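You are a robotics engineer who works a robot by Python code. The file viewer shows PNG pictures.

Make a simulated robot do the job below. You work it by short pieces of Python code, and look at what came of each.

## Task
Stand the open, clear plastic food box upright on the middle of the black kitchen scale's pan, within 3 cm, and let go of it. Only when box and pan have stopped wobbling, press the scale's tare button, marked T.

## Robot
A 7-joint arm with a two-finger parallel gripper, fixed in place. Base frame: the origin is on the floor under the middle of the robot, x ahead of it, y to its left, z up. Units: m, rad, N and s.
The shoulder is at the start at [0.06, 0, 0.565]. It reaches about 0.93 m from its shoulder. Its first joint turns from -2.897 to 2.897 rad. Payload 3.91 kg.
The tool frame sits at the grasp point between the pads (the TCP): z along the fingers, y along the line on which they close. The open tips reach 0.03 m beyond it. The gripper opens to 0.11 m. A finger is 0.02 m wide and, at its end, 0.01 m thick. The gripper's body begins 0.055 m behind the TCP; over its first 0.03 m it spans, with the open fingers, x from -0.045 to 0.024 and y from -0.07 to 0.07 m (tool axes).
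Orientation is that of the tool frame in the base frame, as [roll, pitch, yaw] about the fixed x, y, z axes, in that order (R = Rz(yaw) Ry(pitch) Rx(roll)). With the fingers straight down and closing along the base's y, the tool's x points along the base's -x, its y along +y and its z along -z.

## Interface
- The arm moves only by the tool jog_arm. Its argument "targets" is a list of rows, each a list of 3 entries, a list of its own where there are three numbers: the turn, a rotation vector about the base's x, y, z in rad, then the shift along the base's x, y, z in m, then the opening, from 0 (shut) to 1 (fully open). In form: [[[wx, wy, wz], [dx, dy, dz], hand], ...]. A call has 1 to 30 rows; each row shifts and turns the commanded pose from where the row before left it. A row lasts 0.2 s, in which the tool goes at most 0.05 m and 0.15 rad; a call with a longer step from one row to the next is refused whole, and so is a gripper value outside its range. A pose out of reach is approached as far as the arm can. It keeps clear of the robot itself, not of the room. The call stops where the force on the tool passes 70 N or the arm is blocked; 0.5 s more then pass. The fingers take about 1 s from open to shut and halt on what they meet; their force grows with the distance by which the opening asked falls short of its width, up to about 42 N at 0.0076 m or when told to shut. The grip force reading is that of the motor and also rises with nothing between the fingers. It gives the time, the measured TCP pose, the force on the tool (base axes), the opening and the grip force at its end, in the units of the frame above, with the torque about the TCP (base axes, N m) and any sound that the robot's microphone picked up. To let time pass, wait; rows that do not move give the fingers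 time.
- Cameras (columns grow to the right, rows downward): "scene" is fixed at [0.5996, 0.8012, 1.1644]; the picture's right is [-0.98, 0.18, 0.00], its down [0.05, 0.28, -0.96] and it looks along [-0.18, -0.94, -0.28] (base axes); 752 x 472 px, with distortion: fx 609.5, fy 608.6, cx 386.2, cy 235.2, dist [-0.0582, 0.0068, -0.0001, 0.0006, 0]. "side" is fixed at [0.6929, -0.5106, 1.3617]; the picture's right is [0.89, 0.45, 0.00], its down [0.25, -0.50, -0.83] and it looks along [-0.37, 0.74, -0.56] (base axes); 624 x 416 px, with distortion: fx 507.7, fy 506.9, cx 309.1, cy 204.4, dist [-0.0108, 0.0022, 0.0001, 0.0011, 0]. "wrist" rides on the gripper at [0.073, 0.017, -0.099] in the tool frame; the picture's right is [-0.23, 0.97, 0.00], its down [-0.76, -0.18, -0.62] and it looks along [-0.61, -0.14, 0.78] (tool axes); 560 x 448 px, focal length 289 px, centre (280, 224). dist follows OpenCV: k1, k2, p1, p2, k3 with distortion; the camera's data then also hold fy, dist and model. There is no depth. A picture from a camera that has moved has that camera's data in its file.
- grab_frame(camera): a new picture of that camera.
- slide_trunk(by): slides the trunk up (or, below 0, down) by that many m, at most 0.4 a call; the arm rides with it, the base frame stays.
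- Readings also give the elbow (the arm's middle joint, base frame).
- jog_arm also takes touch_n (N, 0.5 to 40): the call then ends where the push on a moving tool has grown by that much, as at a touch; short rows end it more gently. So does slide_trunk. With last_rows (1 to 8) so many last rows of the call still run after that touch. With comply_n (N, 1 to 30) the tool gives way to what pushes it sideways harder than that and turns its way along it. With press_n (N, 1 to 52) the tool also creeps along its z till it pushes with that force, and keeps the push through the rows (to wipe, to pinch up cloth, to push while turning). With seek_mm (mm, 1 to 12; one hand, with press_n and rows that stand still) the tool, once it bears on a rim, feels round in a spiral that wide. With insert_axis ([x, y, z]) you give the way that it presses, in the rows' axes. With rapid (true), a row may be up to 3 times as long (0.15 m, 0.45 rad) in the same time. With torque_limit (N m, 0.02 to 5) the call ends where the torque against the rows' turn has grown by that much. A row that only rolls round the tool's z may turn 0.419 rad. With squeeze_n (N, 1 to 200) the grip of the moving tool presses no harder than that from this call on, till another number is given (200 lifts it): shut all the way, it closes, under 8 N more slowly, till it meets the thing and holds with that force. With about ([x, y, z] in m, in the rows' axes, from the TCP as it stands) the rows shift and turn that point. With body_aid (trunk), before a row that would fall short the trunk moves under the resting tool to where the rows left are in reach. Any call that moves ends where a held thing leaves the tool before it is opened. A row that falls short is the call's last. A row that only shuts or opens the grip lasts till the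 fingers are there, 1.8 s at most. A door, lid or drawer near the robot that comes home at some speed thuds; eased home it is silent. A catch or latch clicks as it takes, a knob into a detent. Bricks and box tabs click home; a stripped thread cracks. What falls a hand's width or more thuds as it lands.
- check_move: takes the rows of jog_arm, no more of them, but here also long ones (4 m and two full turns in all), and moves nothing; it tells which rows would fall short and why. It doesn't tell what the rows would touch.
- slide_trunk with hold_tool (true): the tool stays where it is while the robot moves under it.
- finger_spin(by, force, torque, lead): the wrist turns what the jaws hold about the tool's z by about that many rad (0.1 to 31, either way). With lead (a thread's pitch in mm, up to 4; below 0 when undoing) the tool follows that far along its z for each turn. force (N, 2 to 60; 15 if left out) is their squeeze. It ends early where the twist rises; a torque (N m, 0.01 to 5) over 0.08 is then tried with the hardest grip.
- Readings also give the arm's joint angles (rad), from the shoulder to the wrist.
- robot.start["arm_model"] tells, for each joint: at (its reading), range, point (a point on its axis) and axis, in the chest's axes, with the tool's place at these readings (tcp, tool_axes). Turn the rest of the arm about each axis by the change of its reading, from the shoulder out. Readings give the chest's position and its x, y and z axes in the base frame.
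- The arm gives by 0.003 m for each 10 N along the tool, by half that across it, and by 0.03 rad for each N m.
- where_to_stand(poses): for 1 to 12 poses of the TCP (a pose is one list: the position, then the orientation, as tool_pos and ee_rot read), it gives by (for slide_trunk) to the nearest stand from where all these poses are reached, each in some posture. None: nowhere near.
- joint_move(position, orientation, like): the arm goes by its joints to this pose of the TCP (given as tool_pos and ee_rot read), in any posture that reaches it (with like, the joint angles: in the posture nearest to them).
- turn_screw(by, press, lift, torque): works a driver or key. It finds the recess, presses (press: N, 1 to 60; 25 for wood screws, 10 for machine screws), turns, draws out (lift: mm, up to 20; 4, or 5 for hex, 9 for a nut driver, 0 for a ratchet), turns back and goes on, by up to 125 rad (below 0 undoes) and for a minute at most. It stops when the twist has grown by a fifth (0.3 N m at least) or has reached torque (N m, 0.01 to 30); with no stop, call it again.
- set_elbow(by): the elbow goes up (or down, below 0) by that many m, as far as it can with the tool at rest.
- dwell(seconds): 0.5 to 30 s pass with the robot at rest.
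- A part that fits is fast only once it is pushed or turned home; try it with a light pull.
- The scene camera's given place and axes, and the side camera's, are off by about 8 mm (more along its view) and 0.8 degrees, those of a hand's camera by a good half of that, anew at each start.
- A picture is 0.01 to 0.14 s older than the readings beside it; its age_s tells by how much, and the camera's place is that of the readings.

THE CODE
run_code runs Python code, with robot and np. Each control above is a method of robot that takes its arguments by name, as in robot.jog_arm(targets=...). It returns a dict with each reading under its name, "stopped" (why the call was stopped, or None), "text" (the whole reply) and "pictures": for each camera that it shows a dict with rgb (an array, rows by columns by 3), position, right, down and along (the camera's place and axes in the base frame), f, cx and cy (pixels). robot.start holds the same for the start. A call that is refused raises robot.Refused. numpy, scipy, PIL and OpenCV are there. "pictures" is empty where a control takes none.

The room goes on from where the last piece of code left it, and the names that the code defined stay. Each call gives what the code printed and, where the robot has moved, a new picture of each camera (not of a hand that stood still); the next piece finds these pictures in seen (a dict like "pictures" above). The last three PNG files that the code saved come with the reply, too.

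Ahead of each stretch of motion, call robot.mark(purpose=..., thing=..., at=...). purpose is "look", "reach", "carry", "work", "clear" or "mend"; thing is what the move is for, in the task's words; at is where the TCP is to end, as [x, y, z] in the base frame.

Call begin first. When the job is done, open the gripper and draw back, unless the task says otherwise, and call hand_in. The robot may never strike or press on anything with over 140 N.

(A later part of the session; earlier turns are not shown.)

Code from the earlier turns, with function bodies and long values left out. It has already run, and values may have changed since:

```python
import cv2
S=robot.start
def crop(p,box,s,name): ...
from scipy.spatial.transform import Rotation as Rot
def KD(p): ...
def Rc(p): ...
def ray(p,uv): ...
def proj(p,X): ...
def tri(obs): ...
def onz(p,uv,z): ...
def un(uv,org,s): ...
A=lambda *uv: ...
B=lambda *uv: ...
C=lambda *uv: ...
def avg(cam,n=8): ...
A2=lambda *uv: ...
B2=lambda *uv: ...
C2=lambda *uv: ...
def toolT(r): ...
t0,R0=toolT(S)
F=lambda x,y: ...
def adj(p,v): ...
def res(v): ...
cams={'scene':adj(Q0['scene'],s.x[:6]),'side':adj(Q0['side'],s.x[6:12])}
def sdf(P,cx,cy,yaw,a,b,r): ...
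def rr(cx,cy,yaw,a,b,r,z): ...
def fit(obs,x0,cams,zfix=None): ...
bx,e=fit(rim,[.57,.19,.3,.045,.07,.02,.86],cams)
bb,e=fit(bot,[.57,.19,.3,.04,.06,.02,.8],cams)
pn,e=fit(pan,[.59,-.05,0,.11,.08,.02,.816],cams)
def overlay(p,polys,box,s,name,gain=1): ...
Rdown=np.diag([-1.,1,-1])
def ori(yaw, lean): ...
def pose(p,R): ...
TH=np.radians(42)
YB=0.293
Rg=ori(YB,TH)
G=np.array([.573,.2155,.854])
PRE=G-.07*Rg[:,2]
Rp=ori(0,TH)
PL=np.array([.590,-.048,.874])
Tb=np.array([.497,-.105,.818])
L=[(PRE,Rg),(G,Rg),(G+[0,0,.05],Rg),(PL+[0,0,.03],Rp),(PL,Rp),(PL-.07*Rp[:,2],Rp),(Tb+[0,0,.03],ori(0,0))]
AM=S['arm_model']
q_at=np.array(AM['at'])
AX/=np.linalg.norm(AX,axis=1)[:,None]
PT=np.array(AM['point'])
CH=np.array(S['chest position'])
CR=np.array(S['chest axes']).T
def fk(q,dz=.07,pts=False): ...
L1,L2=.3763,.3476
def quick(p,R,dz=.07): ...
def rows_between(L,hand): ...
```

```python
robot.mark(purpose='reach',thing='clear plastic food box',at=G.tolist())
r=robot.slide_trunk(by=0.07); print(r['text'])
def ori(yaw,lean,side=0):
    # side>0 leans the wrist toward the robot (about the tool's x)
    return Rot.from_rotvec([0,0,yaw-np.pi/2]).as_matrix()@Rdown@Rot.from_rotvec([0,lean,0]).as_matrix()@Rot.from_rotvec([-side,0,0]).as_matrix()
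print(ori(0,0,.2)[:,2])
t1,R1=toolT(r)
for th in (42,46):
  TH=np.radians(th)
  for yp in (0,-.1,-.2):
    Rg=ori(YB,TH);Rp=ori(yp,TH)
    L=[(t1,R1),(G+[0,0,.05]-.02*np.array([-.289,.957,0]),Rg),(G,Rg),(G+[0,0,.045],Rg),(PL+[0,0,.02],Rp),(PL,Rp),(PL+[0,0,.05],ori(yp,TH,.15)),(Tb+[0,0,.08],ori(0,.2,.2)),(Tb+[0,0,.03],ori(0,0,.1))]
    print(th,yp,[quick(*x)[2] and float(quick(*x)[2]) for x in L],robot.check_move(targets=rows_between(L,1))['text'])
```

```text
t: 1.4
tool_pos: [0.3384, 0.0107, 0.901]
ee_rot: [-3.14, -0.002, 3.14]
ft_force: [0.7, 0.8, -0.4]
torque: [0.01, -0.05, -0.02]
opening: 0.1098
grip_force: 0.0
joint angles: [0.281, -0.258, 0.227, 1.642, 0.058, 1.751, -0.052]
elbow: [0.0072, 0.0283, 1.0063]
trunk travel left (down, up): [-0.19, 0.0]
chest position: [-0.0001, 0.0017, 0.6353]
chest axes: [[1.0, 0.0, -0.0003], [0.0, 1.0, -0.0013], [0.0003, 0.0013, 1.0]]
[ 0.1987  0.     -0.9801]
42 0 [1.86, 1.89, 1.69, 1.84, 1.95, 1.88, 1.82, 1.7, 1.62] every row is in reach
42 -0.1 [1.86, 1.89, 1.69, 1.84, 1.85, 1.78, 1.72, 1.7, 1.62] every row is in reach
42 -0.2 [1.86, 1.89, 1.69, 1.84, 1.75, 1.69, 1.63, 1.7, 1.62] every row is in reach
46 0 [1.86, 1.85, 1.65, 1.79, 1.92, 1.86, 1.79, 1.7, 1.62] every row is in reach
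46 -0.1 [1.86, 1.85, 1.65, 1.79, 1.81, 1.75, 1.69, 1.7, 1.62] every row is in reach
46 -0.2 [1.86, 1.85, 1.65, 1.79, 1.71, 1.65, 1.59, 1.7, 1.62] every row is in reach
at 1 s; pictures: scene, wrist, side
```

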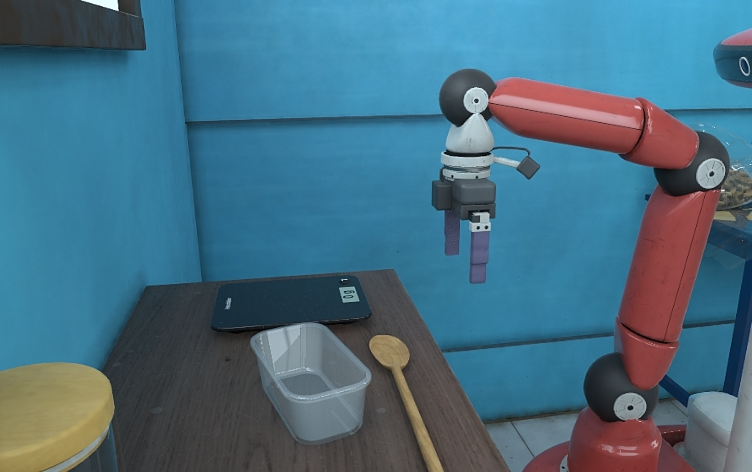

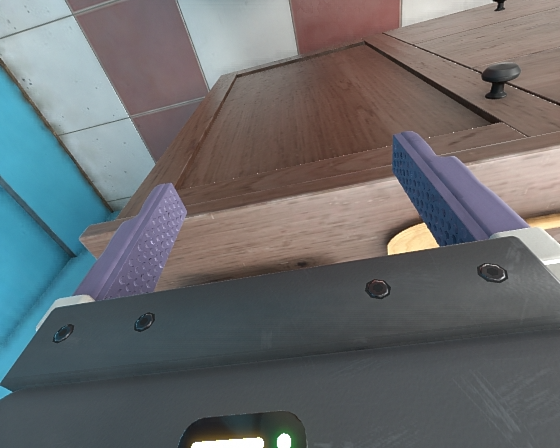

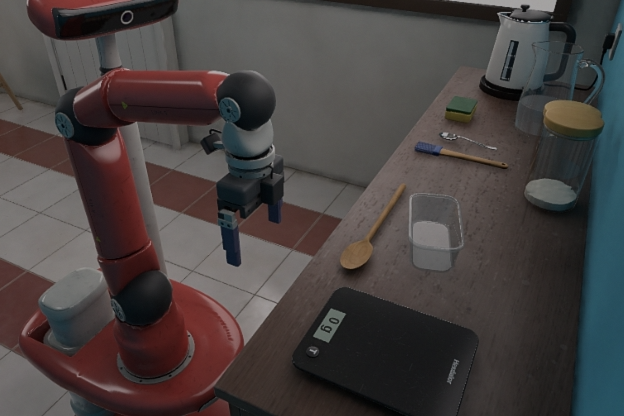

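```python
TH=np.radians(42); Rg=ori(YB,TH); LONG=np.array([-np.sin(YB),np.cos(YB),0]); SHORT=np.array([np.cos(YB),np.sin(YB),0])
PRE=G+[0,0,.051]-.03*LONG
def ease(n,a=.25):
    t=(np.arange(n)+.5)/n; v=np.minimum(1,np.minimum(t,1-t)/a); return np.cumsum(v)/v.sum()
L=[(t1,R1)]
for u in ease(15):
    L.append((t1+(PRE-t1)*u+[0,0,.018*np.sin(np.pi*u)],ori(np.pi/2+(YB-np.pi/2)*u,TH*u)))
rows=rows_between(L,1)
print([float(quick(*x)[2]) for x in L],max(np.linalg.norm(x[0]) for x in rows))
ck=robot.check_move(targets=rows)['text'];print(ck)
if ck.startswith('every'):
    r=robot.jog_arm(targets=rows);print(r['text'],PRE)
```

```text
[1.86, 1.87, 1.9, 1.94, 2.01, 2.07, 2.12, 2.16, 2.17, 2.17, 2.15, 2.1, 2.03, 1.97, 1.93, 1.92] 0.13073372288801394
would fall short: row 7, 8 (row 7: joint 6 at its end (1 is at the shoulder); short by 0.011 m and 0.052 rad; another posture of the arm reaches the last pose; with body_aid the robot looks for a place from which the rows are in reach)
at 1 s; pictures: scene, wrist, side
```

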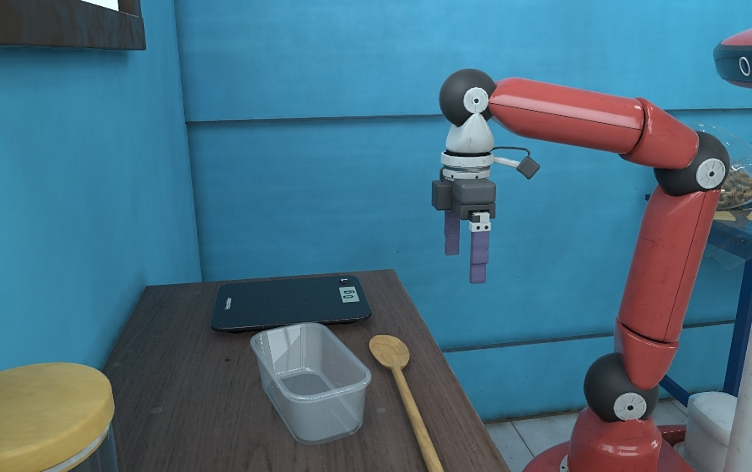

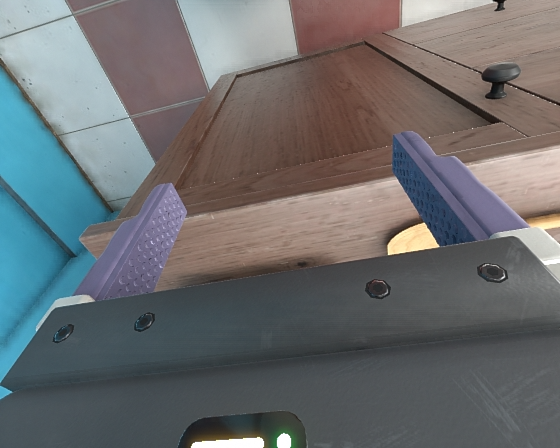

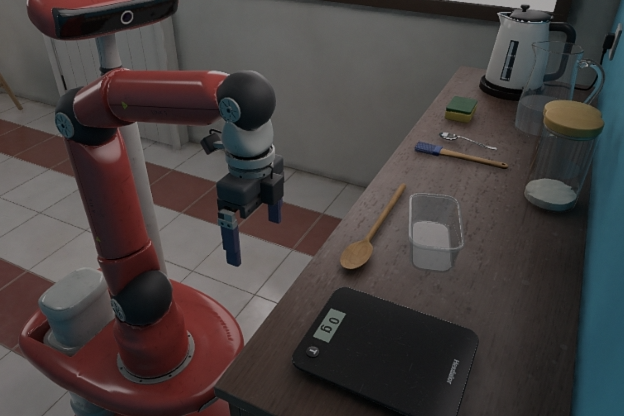

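```python
def slerp(Ra,Rb,u): return Rot.from_rotvec(Rot.from_matrix(Rb@Ra.T).as_rotvec()*u).as_matrix()@Ra
def handpts(p,R,op=.11):
    P=[[x,s_*y,z] for x in(-.01,.01) for s_ in(-1,1) for y in(op/2,op/2+.01) for z in np.linspace(-.047,.03,12)]
    P+=[[x,y,z] for x in(-.045,.024) for y in np.linspace(-.07,.07,15) for z in(-.055,-.07,-.085)]
    return np.array(P)@R.T+p
def boxclear(P,b,top):
    d=sdf(P,*b[:6]); h=P[:,2]-top
    return np.min(np.where((d>0)|(h>0),np.hypot(np.maximum(d,0),np.maximum(h,0)),np.maximum(d,h)))
L=[(t1,R1)]
for u in ease(15):
    L.append((t1+(PRE-t1)*u+[0,0,.014*np.sin(np.pi*u)],slerp(R1,Rg,u)))
rows=rows_between(L,1)
cl=[round(float(boxclear(handpts(*x),bx,.861)),3) for x in L]
print([float(quick(*x)[2]) for x in L],cl)
ck=robot.check_move(targets=rows)['text'];print(ck)
if ck.startswith('every') and min(cl)>.01 and max(quick(*x)[2] for x in L)<1.99:
    r=robot.jog_arm(targets=rows);print(r['text'],PRE)
```

```text
[1.86, 1.87, 1.89, 1.92, 1.96, 2.0, 2.02, 2.03, 2.04, 2.03, 2.01, 1.99, 1.96, 1.94, 1.92, 1.92] [0.199, 0.196, 0.185, 0.169, 0.147, 0.118, 0.091, 0.065, 0.043, 0.032, 0.028, 0.025, 0.021, 0.018, 0.017, 0.018]
every row is in reach
at 1 s; pictures: scene, wrist, side
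```

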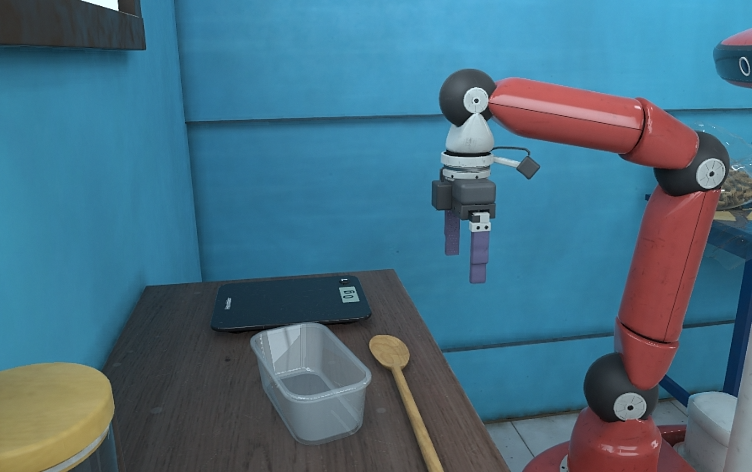

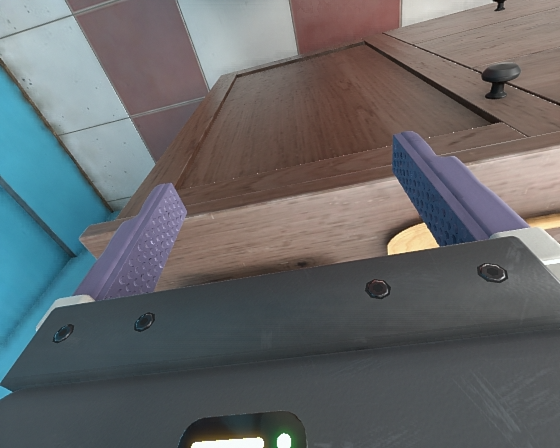

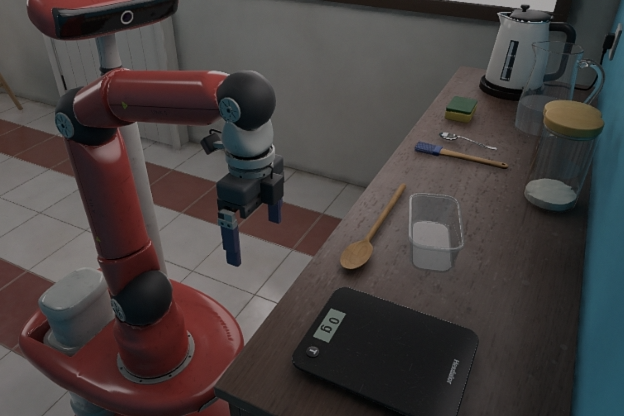

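```python
L=[(t1,R1)]
for u in ease(15):
    L.append((t1+(PRE-t1)*u+[0,0,.012*np.sin(np.pi*u)],Rot.from_rotvec(-LONG*.14*np.sin(np.pi*u)).as_matrix()@slerp(R1,Rg,u)))
rows=rows_between(L,1)
cl=[round(float(boxclear(handpts(*x),bx,.861)),3) for x in L]
print([float(quick(*x)[2]) for x in L],cl)
ck=robot.check_move(targets=rows)['text'];print(ck)
if ck.startswith('every') and min(cl)>.01 and max(quick(*x)[2] for x in L)<1.99:
    r=robot.jog_arm(targets=rows);print(r['text'],PRE)
```

```text
[1.86, 1.86, 1.87, 1.88, 1.88, 1.88, 1.88, 1.88, 1.88, 1.89, 1.89, 1.89, 1.9, 1.91, 1.92, 1.92] [0.199, 0.196, 0.187, 0.173, 0.145, 0.117, 0.09, 0.066, 0.046, 0.036, 0.032, 0.028, 0.023, 0.019, 0.017, 0.018]
every row is in reach
t: 4.9
tool_pos: [0.5821, 0.186, 0.9043]
ee_rot: [3.138, -0.73, 1.87]
ft_force: [-0.1, 0.0, -0.5]
torque: [0.0, 0.0, -0.02]
opening: 0.1098
grip_force: 0.0
joint angles: [0.033, 0.602, 0.321, 0.696, 0.578, 1.859, 1.681]
elbow: [0.3006, 0.0042, 0.9235]
joints allow a turn about the tool's z of: [1.396, -4.887]
trunk travel left (down, up): [-0.19, 0.0]
chest position: [0.0014, 0.001, 0.6341]
chest axes: [[1.0, 0.0, -0.0028], [0.0, 1.0, -0.0014], [0.0028, 0.0014, 1.0]] [0.5817 0.1868 0.905 ]
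at 5 s; pictures: scene, wrist, side
```

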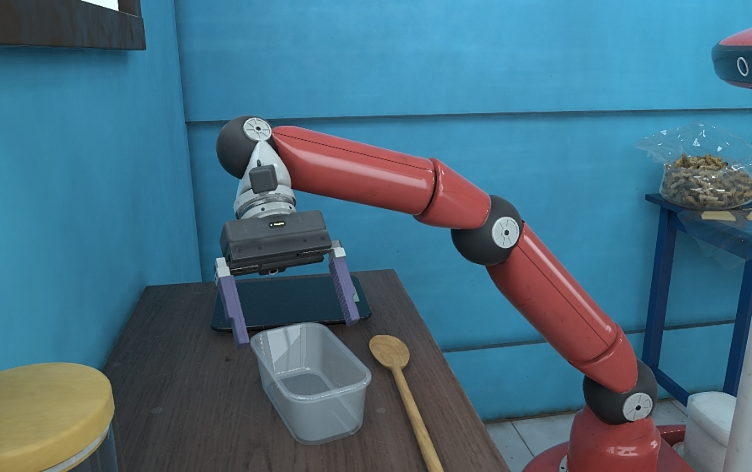

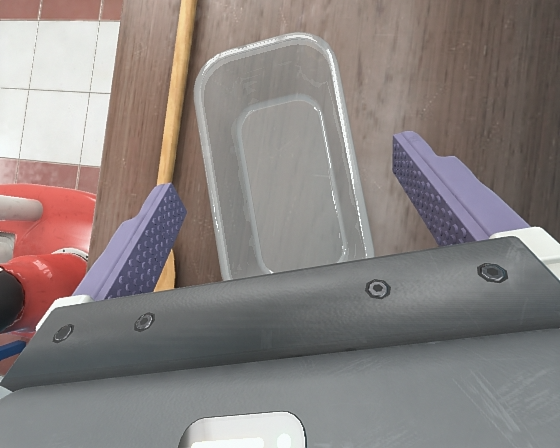

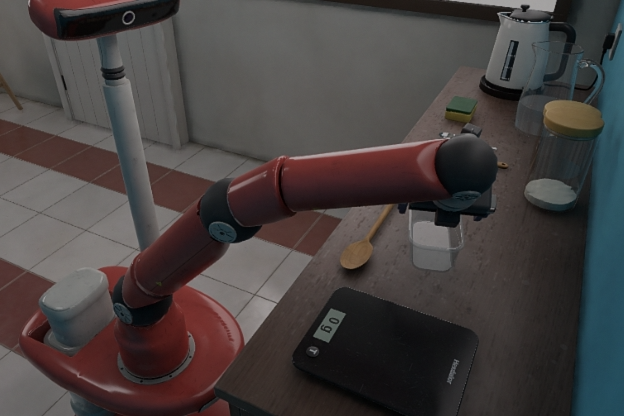

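```python
P2=dict(seen); r2=r; t2,R2=toolT(r)
def tips(t,R,op=.11): return [np.array([[-.01,s_*op/2,.03],[.01,s_*op/2,.03],[.01,s_*(op/2+.01),.03],[-.01,s_*(op/2+.01),.03]])@R.T+t for s_ in(-1,1)]
def cam(c,pic): q=dict(cams[c]); q['rgb']=pic[c]['rgb']; return q
overlay(P2['wrist'],[rr(*bx),rr(*bb)]+tips(t2,R2),(130,10,450,310),4,'a.png')
overlay(cam('scene',P2),[rr(*bx)]+tips(t2,R2),(200,200,400,450),5,'b.png',1.3)
```

```text
at 5 s; pictures: a.png, b.png
```

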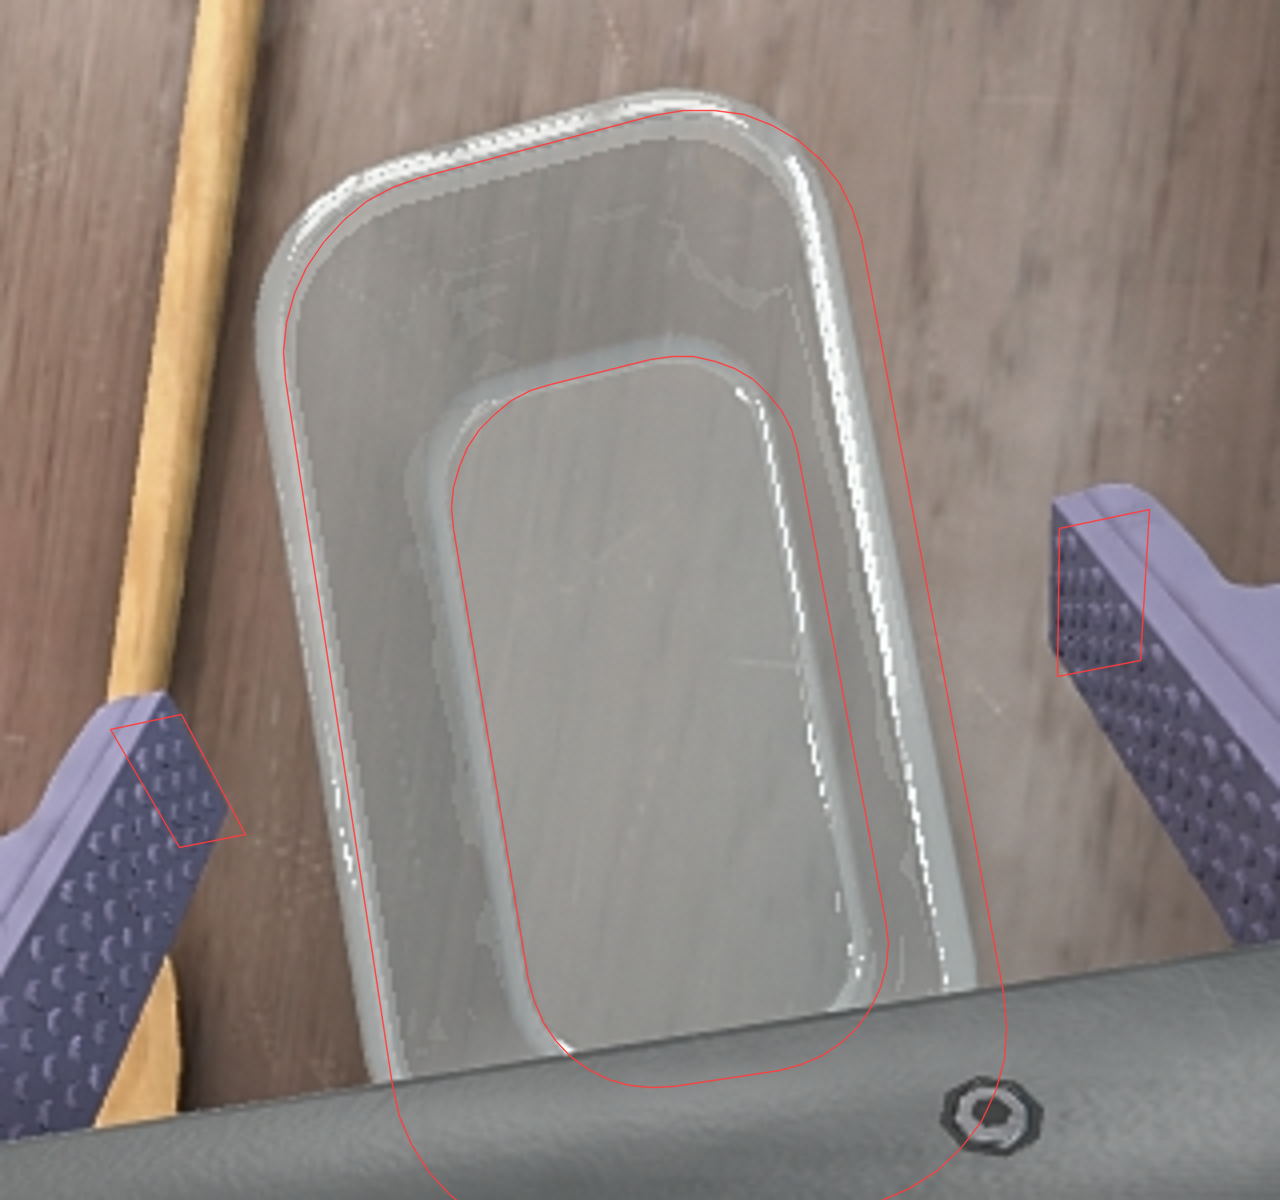

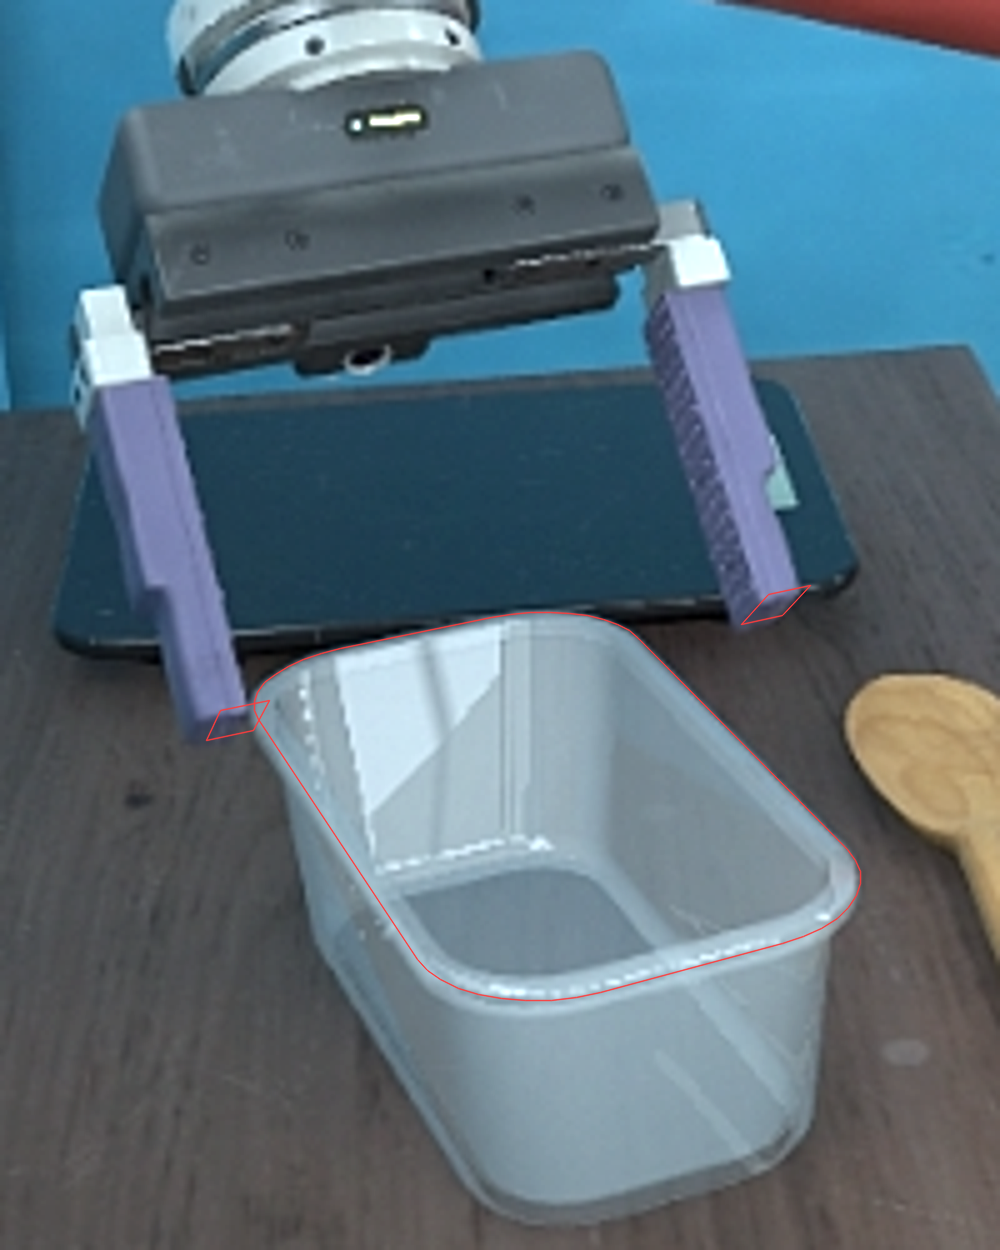

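```python
G=np.array([.5732,.2145,.8555])-.0025*SHORT
robot.mark(purpose='reach',thing='clear plastic food box',at=G.tolist())
L=[(t2,Rg)]+[(t2+(G-t2)*u,Rg) for u in ease(6,.35)]
r=robot.jog_arm(targets=rows_between(L,1));print(r['text'])
if r['stopped'] is None and np.linalg.norm(r['ft_force'])<2.5:
    r=robot.jog_arm(targets=[[[0,0,0],[0,0,0],0]],squeeze_n=9);print(r['text'])
```

```text
t: 7.1
tool_pos: [0.5705, 0.2126, 0.8581]
ee_rot: [3.136, -0.73, 1.871]
ft_force: [-0.3, 0.1, 0.4]
torque: [0.0, 0.01, 0.01]
opening: 0.1098
grip_force: 0.0
joint angles: [0.031, 0.508, 0.321, 0.998, 0.578, 1.667, 1.581]
elbow: [0.2736, 0.0025, 0.9451]
joints allow a turn about the tool's z of: [1.396, -5.236]
trunk travel left (down, up): [-0.19, 0.0]
chest position: [0.0013, 0.001, 0.6341]
chest axes: [[1.0, 0.0, -0.0026], [0.0, 1.0, -0.0015], [0.0026, 0.0015, 1.0]]
t: 9.2
tool_pos: [0.5697, 0.2119, 0.8578]
ee_rot: [-3.141, -0.73, 1.867]
ft_force: [0.7, 0.3, -0.2]
mean force: [-0.09, 0.1, 0.17]
torque: [0.05, -0.04, -0.01]
opening: 0.0905
grip_force: 8.7
joint angles: [0.03, 0.513, 0.321, 0.99, 0.578, 1.674, 1.587]
elbow: [0.2764, 0.0048, 0.9459]
joints allow a turn about the tool's z of: [1.396, -5.236]
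trunk travel left (down, up): [-0.19, 0.0]
chest position: [0.0013, 0.0011, 0.6341]
chest axes: [[1.0, 0.0, -0.0027], [0.0, 1.0, -0.0015], [0.0027, 0.0015, 1.0]]
at 9 s; pictures: scene, wrist, side
```

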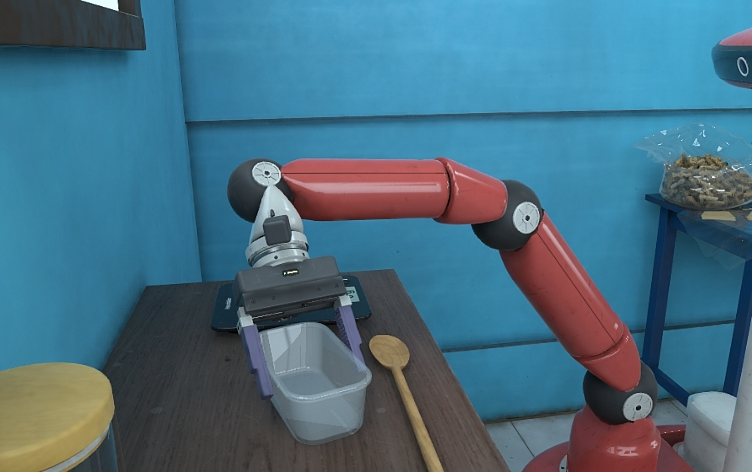

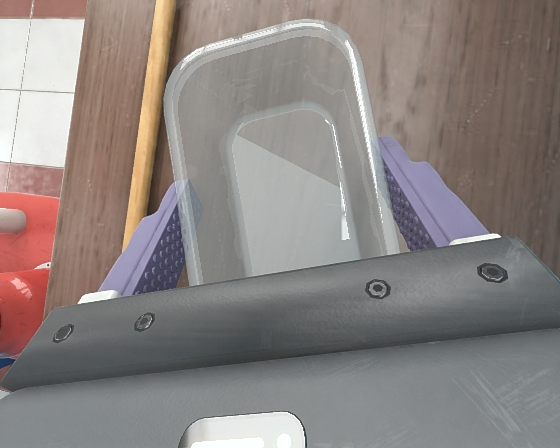

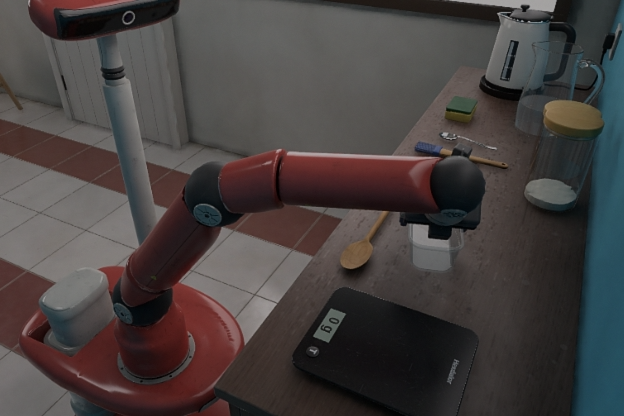

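```python
P3=dict(seen); r3=r; t3,R3=toolT(r)
YP=-.06; Rp=ori(YP,TH); PL=np.array([.588,-.051,t3[2]+.020])
robot.mark(purpose='carry',thing='clear plastic food box',at=PL.tolist())
def bez(C,n,a=.25):
    from math import comb
    C=np.array(C);m=len(C)-1;s_=np.linspace(0,1,400)
    P=sum(comb(m,i)*((1-s_)**(m-i)*s_**i)[:,None]*C[i] for i in range(m+1))
    d=np.r_[0,np.cumsum(np.linalg.norm(np.diff(P,axis=0),axis=1))];d/=d[-1];U=ease(n,a)
    return U,np.array([[np.interp(u,d,P[:,k]) for k in range(3)] for u in U])
U,Pth=bez([t3,t3+[0,0,.05],t3+[0,-.02,.055],[.58,.05,.908],PL+[0,0,.032],PL+[0,0,.014]],16,.35)
sm=lambda x:(lambda y:y*y*(3-2*y))(np.clip(x,0,1))
L=[(t3,Rg)]+[(p,ori(YB+(YP-YB)*sm((u-.04)/.85),TH)) for u,p in zip(U,Pth)]
rows=rows_between(L,0)
print(Pth,[float(quick(*x)[2]) for x in L])
ck=robot.check_move(targets=rows)['text'];print(ck)
if ck.startswith('every') and max(quick(*x)[2] for x in L)<1.98:
    r=robot.jog_arm(targets=rows);print(r['text'])
```

```text
[[ 0.5697  0.2119  0.8603]
 [ 0.5697  0.2114  0.8679]
 [ 0.5698  0.2084  0.8801]
 [ 0.5704  0.1969  0.893 ]
 [ 0.5717  0.1758  0.9011]
 [ 0.5734  0.1484  0.9053]
 [ 0.5753  0.1203  0.9072]
 [ 0.5773  0.0921  0.9079]
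 [ 0.5793  0.064   0.9078]
 [ 0.5814  0.0358  0.9071]
 [ 0.5835  0.0082  0.9057]
 [ 0.5852 -0.0144  0.9038]
 [ 0.5865 -0.0318  0.9014]
 [ 0.5874 -0.044   0.8982]
 [ 0.5879 -0.0502  0.8942]
 [ 0.588  -0.051   0.8918]] [1.69, 1.7, 1.72, 1.76, 1.8, 1.83, 1.83, 1.82, 1.81, 1.8, 1.8, 1.81, 1.84, 1.87, 1.89, 1.89, 1.88]
every row is in reach
t: 13.4
tool_pos: [0.5886, -0.0491, 0.8891]
ee_rot: [-3.14, -0.731, 1.512]
ft_force: [-0.1, 0.2, -2.0]
torque: [0.02, -0.02, 0.02]
opening: 0.0905
grip_force: 8.8
joint angles: [0.435, 0.52, 0.178, 0.866, 0.656, 1.871, 1.522]
elbow: [0.2621, -0.0864, 0.9392]
joints allow a turn about the tool's z of: [1.571, -5.236]
trunk travel left (down, up): [-0.19, 0.0]
chest position: [0.0013, 0.0002, 0.6361]
chest axes: [[1.0, 0.0, -0.0026], [0.0, 1.0, -0.0001], [0.0026, 0.0001, 1.0]]
at 13 s; pictures: scene, wrist, side
```

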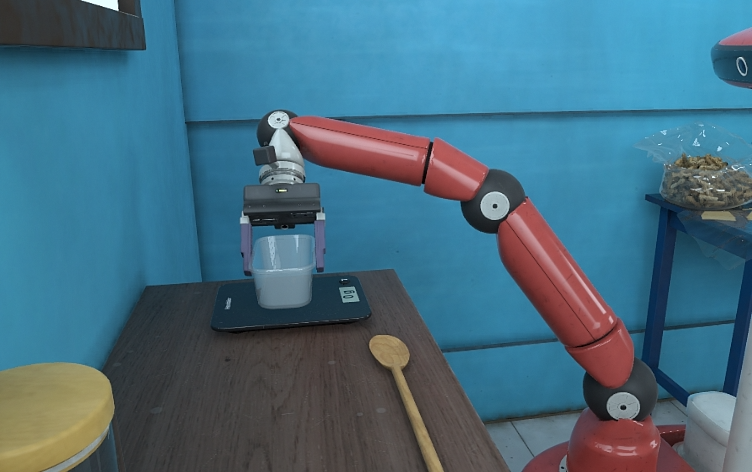

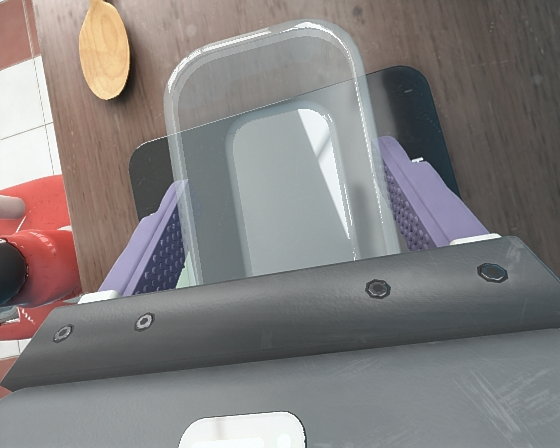

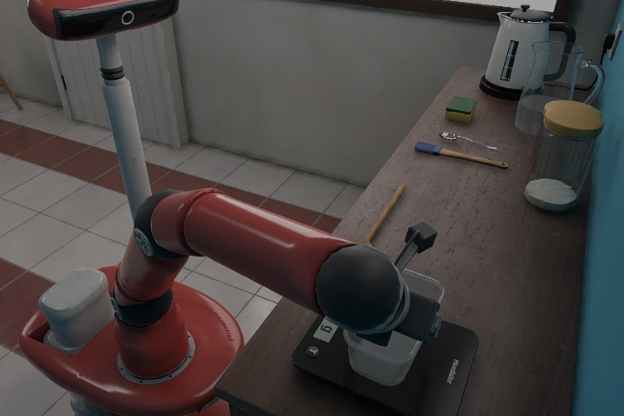

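```python
P4=dict(seen); r4=r; t4,R4=toolT(r)
rows=[[[0,0,0],[0,0,-.003],0]]*2+[[[0,0,0],[0,0,-.0012],0]]*9
r=robot.jog_arm(targets=rows,touch_n=2);print(r['text'],r['stopped'])
pc=r['pictures'] if r['pictures'] else {c:robot.grab_frame(camera=c)['pictures'][c] for c in('scene','side','wrist')}
overlay(pc['wrist'],[rr(*pn)],(100,0,500,330),3,'a.png')
crop(pc['scene'],(200,200,400,345),6,'b.png')
```

```text
t: 16.3
tool_pos: [0.5881, -0.0495, 0.8749]
ee_rot: [-3.14, -0.733, 1.513]
ft_force: [-0.1, -1.2, -0.1]
torque: [0.02, -0.02, 0.02]
opening: 0.0905
grip_force: 8.6
joint angles: [0.438, 0.504, 0.176, 0.935, 0.651, 1.831, 1.485]
elbow: [0.258, -0.0841, 0.9446]
joints allow a turn about the tool's z of: [1.571, -5.236]
trunk travel left (down, up): [-0.19, 0.0]
chest position: [0.0012, 0.0002, 0.6361]
chest axes: [[1.0, 0.0, -0.0025], [0.0, 1.0, -0.0001], [0.0025, 0.0001, 1.0]]
stopped in row 11: the force on the tool changed by as much as was asked; the commanded pose now lies on the row's line, as far along as the tool got stopped in row 11: the force on the tool changed by as much as was asked; the commanded pose now lies on the row's line, as far along as the tool got
at 16 s; pictures: scene, wrist, side, a.png, b.png
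```

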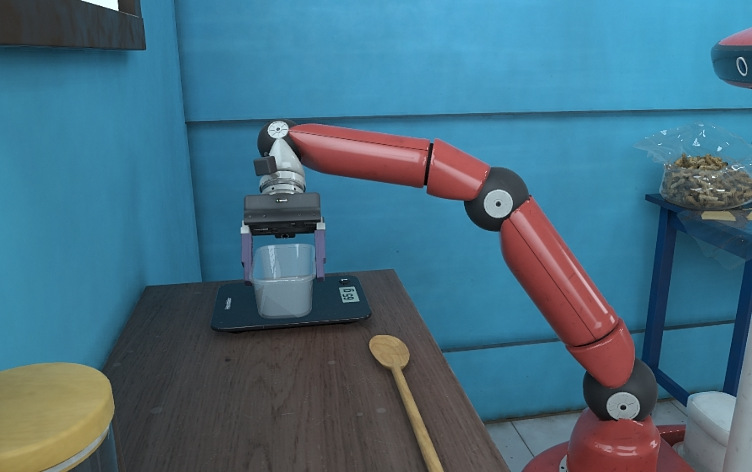

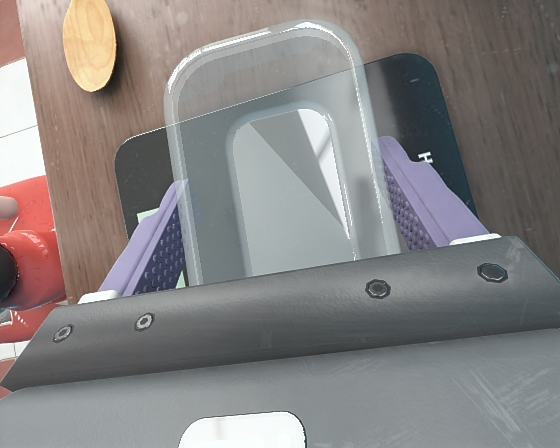

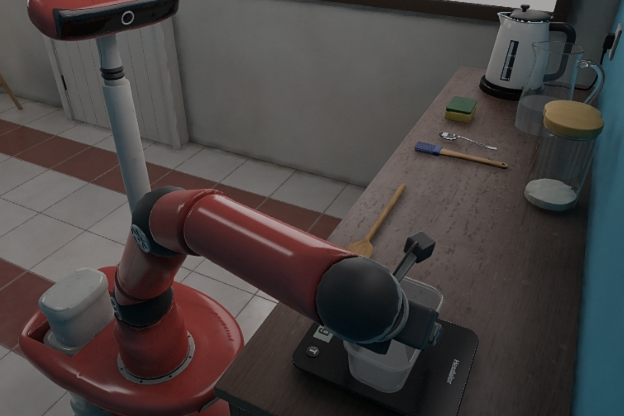

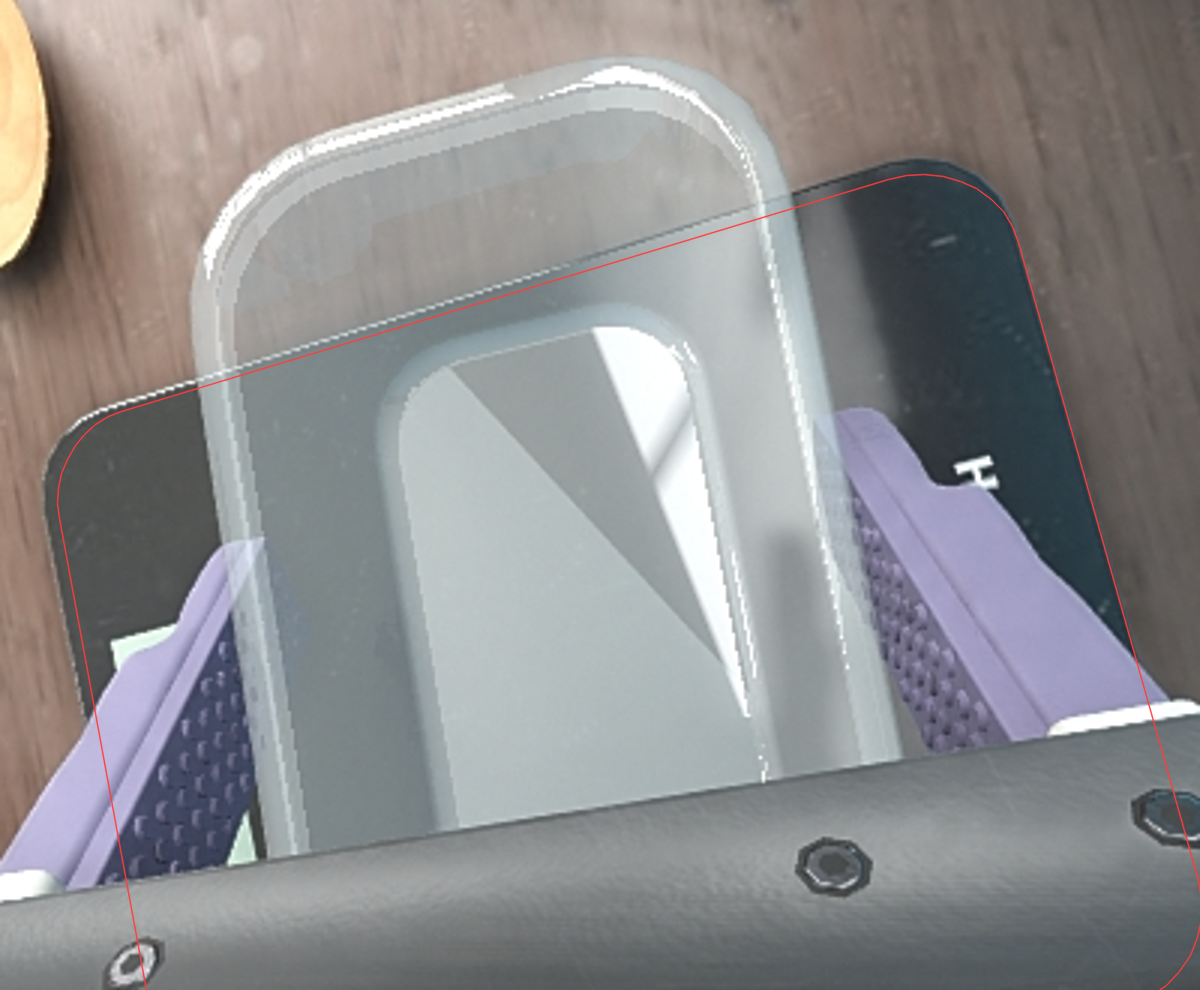

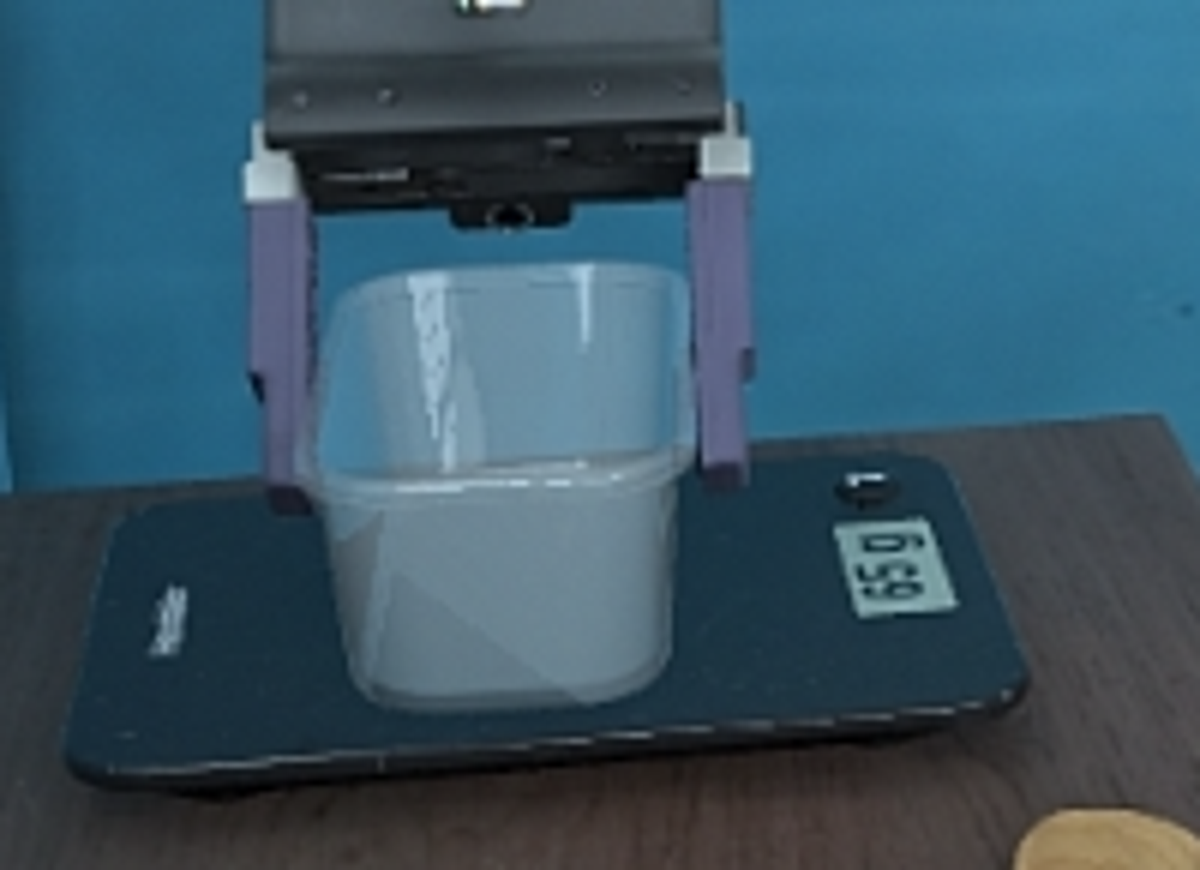

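```python
P5=dict(seen); r5=r; t5,R5=toolT(r)
bnow=np.array([t5[0],t5[1]+.002,YP,.0455,.083,.0266]); TOP=.879
UP=t5+[-.003,-.004,.054]; SD=.16
La=[(t5,Rp)]+[(t5+(UP-t5)*[u*u,u,u],ori(YP,TH,SD*u**1.5)) for u in ease(6,.35)]
Tb=np.array([.495,-.104,.8175]); HOV=Tb+[0,0,.03+.016]
U,Pth=bez([UP,UP+[-.04,-.025,.012],[HOV[0],HOV[1],.945],HOV],13,.3)
Lb=[La[-1]]+[(p,ori(YP,TH*(1-u),SD*(1-u)+.12*np.sin(np.pi*u))) for u,p in zip(U,Pth)]
hb=[1,.85,.65,.45,.25,.1]+[0]*7
ra=[[[0,0,0],[0,0,0],1]]+rows_between(La,1); rb=rows_between(Lb,hb)
ca=[round(float(boxclear(handpts(*x),bnow,TOP)),3) for x in La]
lag=[1,1,1,1]+hb
cb=[round(float(min(boxclear(handpts(*x,op=.11*h),bnow,TOP) for h in (([1]+hb)[i],lag[i]))),3) for i,x in enumerate(Lb)]
j6=[float(quick(*x)[2]) for x in La+Lb];print(ca,cb,j6)
ck=robot.check_move(targets=ra+rb)['text'];print(ck)
if ck.startswith('every') and max(j6)<1.97 and min(ca)>.006 and min(cb)>.01:
    robot.mark(purpose='clear',thing='clear plastic food box',at=UP.tolist())
    r=robot.jog_arm(targets=ra);print(r['text']); r6=r
    if r['stopped'] is None and r['tool_pos'][2]>UP[2]-.005:
        robot.mark(purpose='reach',thing="scale's tare button, marked T",at=HOV.tolist())
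        r=robot.jog_arm(targets=rb);print(r['text'])
```

```text
[0.007, 0.009, 0.009, 0.008, 0.008, 0.014, 0.016] [0.016, 0.017, 0.017, 0.019, 0.022, 0.024, 0.023, 0.019, 0.009, 0.022, 0.031, 0.033, 0.034, 0.034] [1.82, 1.83, 1.84, 1.83, 1.8, 1.78, 1.76, 1.76, 1.77, 1.77, 1.77, 1.77, 1.77, 1.78, 1.78, 1.78, 1.78, 1.78, 1.78, 1.78, 1.78]
every row is in reach
at 16 s; pictures: scene, wrist, side
```

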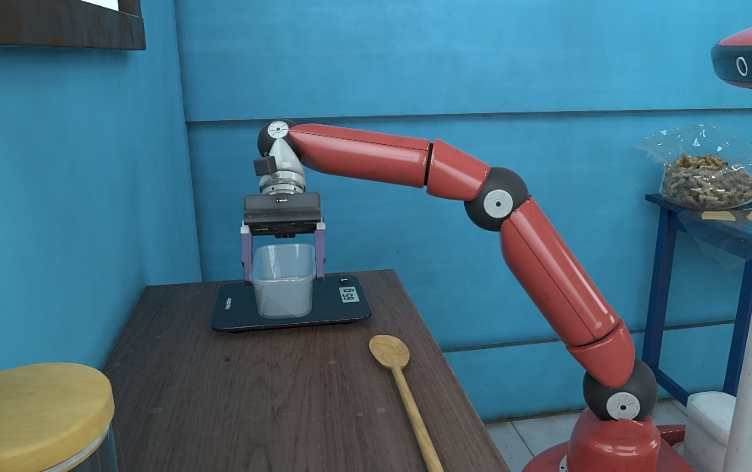

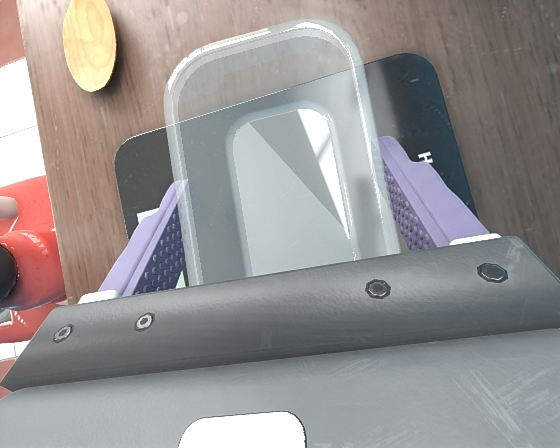

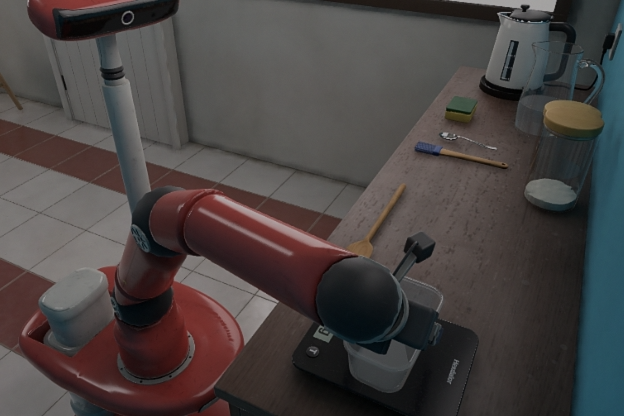

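```python
U,Pth=bez([UP,UP+[-.04,-.025,.012],[HOV[0]-.004,HOV[1],.945],[HOV[0],HOV[1],.925],HOV],14,.3)
Lb=[La[-1]]+[(p,ori(YP,TH*(1-u),SD*(1-u)+.08*np.sin(np.pi*u))) for u,p in zip(U,Pth)]
hb=[.85,.65,.45,.25,.1]+[0]*9
rb=rows_between(Lb,hb); lag=[1,1,1,1]+hb
cb=[round(float(min(boxclear(handpts(*x,op=.11*h),bnow,TOP) for h in (([1]+hb)[i],lag[i]))),3) for i,x in enumerate(Lb)]
j6=[float(quick(*x)[2]) for x in La+Lb];print(ca,cb,j6)
ck=robot.check_move(targets=ra+rb)['text'];print(ck)
if ck.startswith('every') and max(j6)<1.97 and min(ca)>.006 and min(cb)>.01:
    robot.mark(purpose='clear',thing='clear plastic food box',at=UP.tolist())
    r=robot.jog_arm(targets=ra);print(r['text']); r6=r
    if r['stopped'] is None and r['tool_pos'][2]>UP[2]-.005:
        robot.mark(purpose='reach',thing="scale's tare button, marked T",at=HOV.tolist())
        r=robot.jog_arm(targets=rb,squeeze_n=200);print(r['text'])
```

```text
[0.007, 0.009, 0.009, 0.008, 0.008, 0.014, 0.016] [0.016, 0.016, 0.017, 0.02, 0.023, 0.026, 0.028, 0.027, 0.024, 0.029, 0.032, 0.033, 0.033, 0.034, 0.034] [1.82, 1.83, 1.84, 1.83, 1.8, 1.78, 1.76, 1.76, 1.77, 1.78, 1.79, 1.8, 1.82, 1.84, 1.85, 1.85, 1.83, 1.82, 1.8, 1.79, 1.79, 1.78]
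every row is in reach
t: 18.4
tool_pos: [0.5848, -0.0529, 0.931]
ee_rot: [2.977, -0.73, 1.517]
ft_force: [-0.1, 0.1, -0.3]
torque: [0.04, 0.02, 0.0]
opening: 0.1102
grip_force: 0.0
joint angles: [0.457, 0.431, 0.164, 0.895, 0.695, 1.77, 1.538]
elbow: [0.2323, -0.0809, 0.9611]
joints allow a turn about the tool's z of: [1.396, -4.712]
trunk travel left (down, up): [-0.19, 0.0]
chest position: [0.001, 0.0003, 0.6361]
chest axes: [[1.0, 0.0, -0.0021], [0.0, 1.0, -0.0001], [0.0021, 0.0001, 1.0]]
t: 21.7
tool_pos: [0.494, -0.1051, 0.8637]
ee_rot: [3.14, 0.003, 1.512]
ft_force: [0.3, 0.7, -1.3]
torque: [0.0, 0.01, 0.0]
opening: 0.0
grip_force: 31.6
joint angles: [0.307, 0.182, 0.089, 1.285, -0.016, 1.672, 1.405]
elbow: [0.1625, -0.0319, 0.9961]
joints allow a turn about the tool's z of: [1.571, -4.538]
trunk travel left (down, up): [-0.19, 0.0]
chest position: [0.0016, 0.0008, 0.6356]
chest axes: [[1.0, 0.0, -0.0018], [0.0, 1.0, -0.0005], [0.0018, 0.0005, 1.0]]
at 22 s; pictures: scene, wrist, side
```

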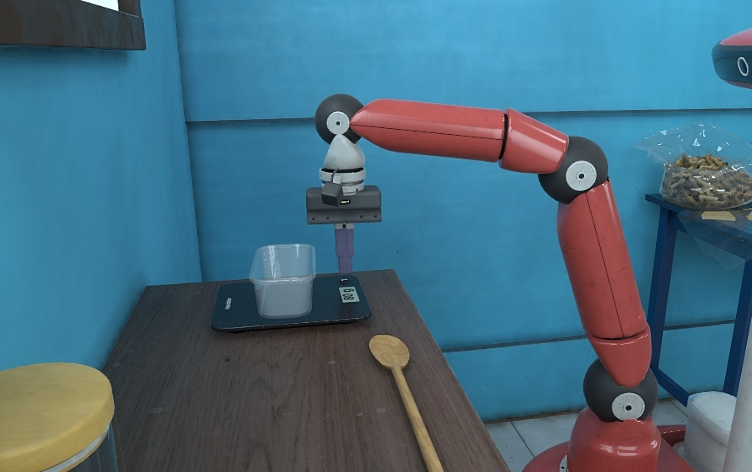

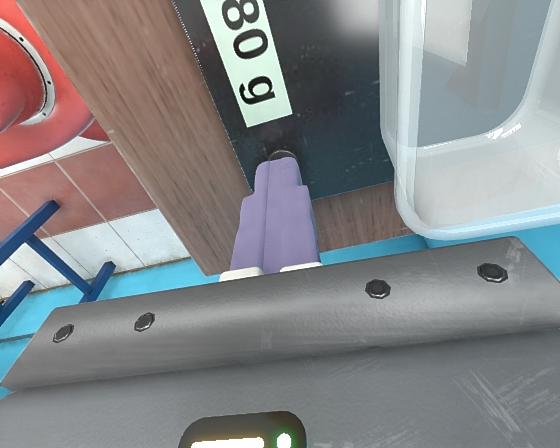

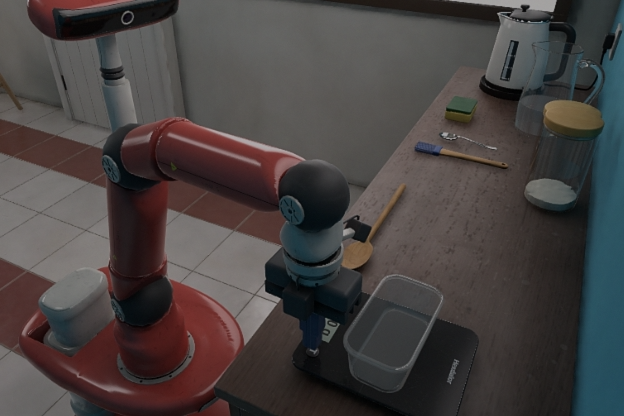

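```python
P7=dict(seen); r7=r; t7,R7=toolT(r)
d=robot.dwell(seconds=1.0); print(d['text'])
P8={c:robot.grab_frame(camera=c)['pictures'][c] for c in('scene','side','wrist')}
g=lambda p,b:cv2.cvtColor(p['rgb'][b[1]:b[3],b[0]:b[2]],cv2.COLOR_RGB2GRAY).astype(np.float32)
for b in((370,0,560,236),(180,0,320,140)): print(cv2.phaseCorrelate(g(P7['wrist'],b),g(P8['wrist'],b)))
circ=lambda c,rad:np.array([[c[0]+rad*np.cos(a),c[1]+rad*np.sin(a),c[2]] for a in np.linspace(0,6.283,30)])
under=np.array([t7[0],t7[1],.8175])
overlay(P8['wrist'],[circ(under,.009),rr(*pn)]+tips(t7,R7,0),(170,0,400,230),4,'a.png')
overlay(cam('scene',P8),[circ(under,.009)]+tips(t7,R7,0),(305,235,385,315),10,'b.png',1.4)
overlay(cam('side',P8),[circ(under,.009)]+tips(t7,R7,0),(280,305,360,385),10,'c.png',2)
```

```text
t: 22.7
tool_pos: [0.494, -0.1051, 0.8639]
ee_rot: [3.14, 0.003, 1.512]
ft_force: [0.0, 0.9, 1.0]
mean force: [-0.2, -0.07, 0.13]
torque: [0.02, 0.0, 0.0]
opening: 0.0
grip_force: 31.1
joint angles: [0.307, 0.182, 0.089, 1.285, -0.016, 1.672, 1.405]
elbow: [0.1625, -0.0319, 0.9961]
trunk travel left (down, up): [-0.19, 0.0]
chest position: [0.0016, 0.0009, 0.6356]
chest axes: [[1.0, 0.0, -0.0017], [0.0, 1.0, -0.0006], [0.0017, 0.0006, 1.0]]
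((-0.04121027780306008, -0.4179765070703496), 0.9488127026293013)
((0.044580654157499566, -0.230348829434746), 0.9922046815907514)
at 23 s; pictures: scene, wrist, side, a.png, b.png, c.png
```

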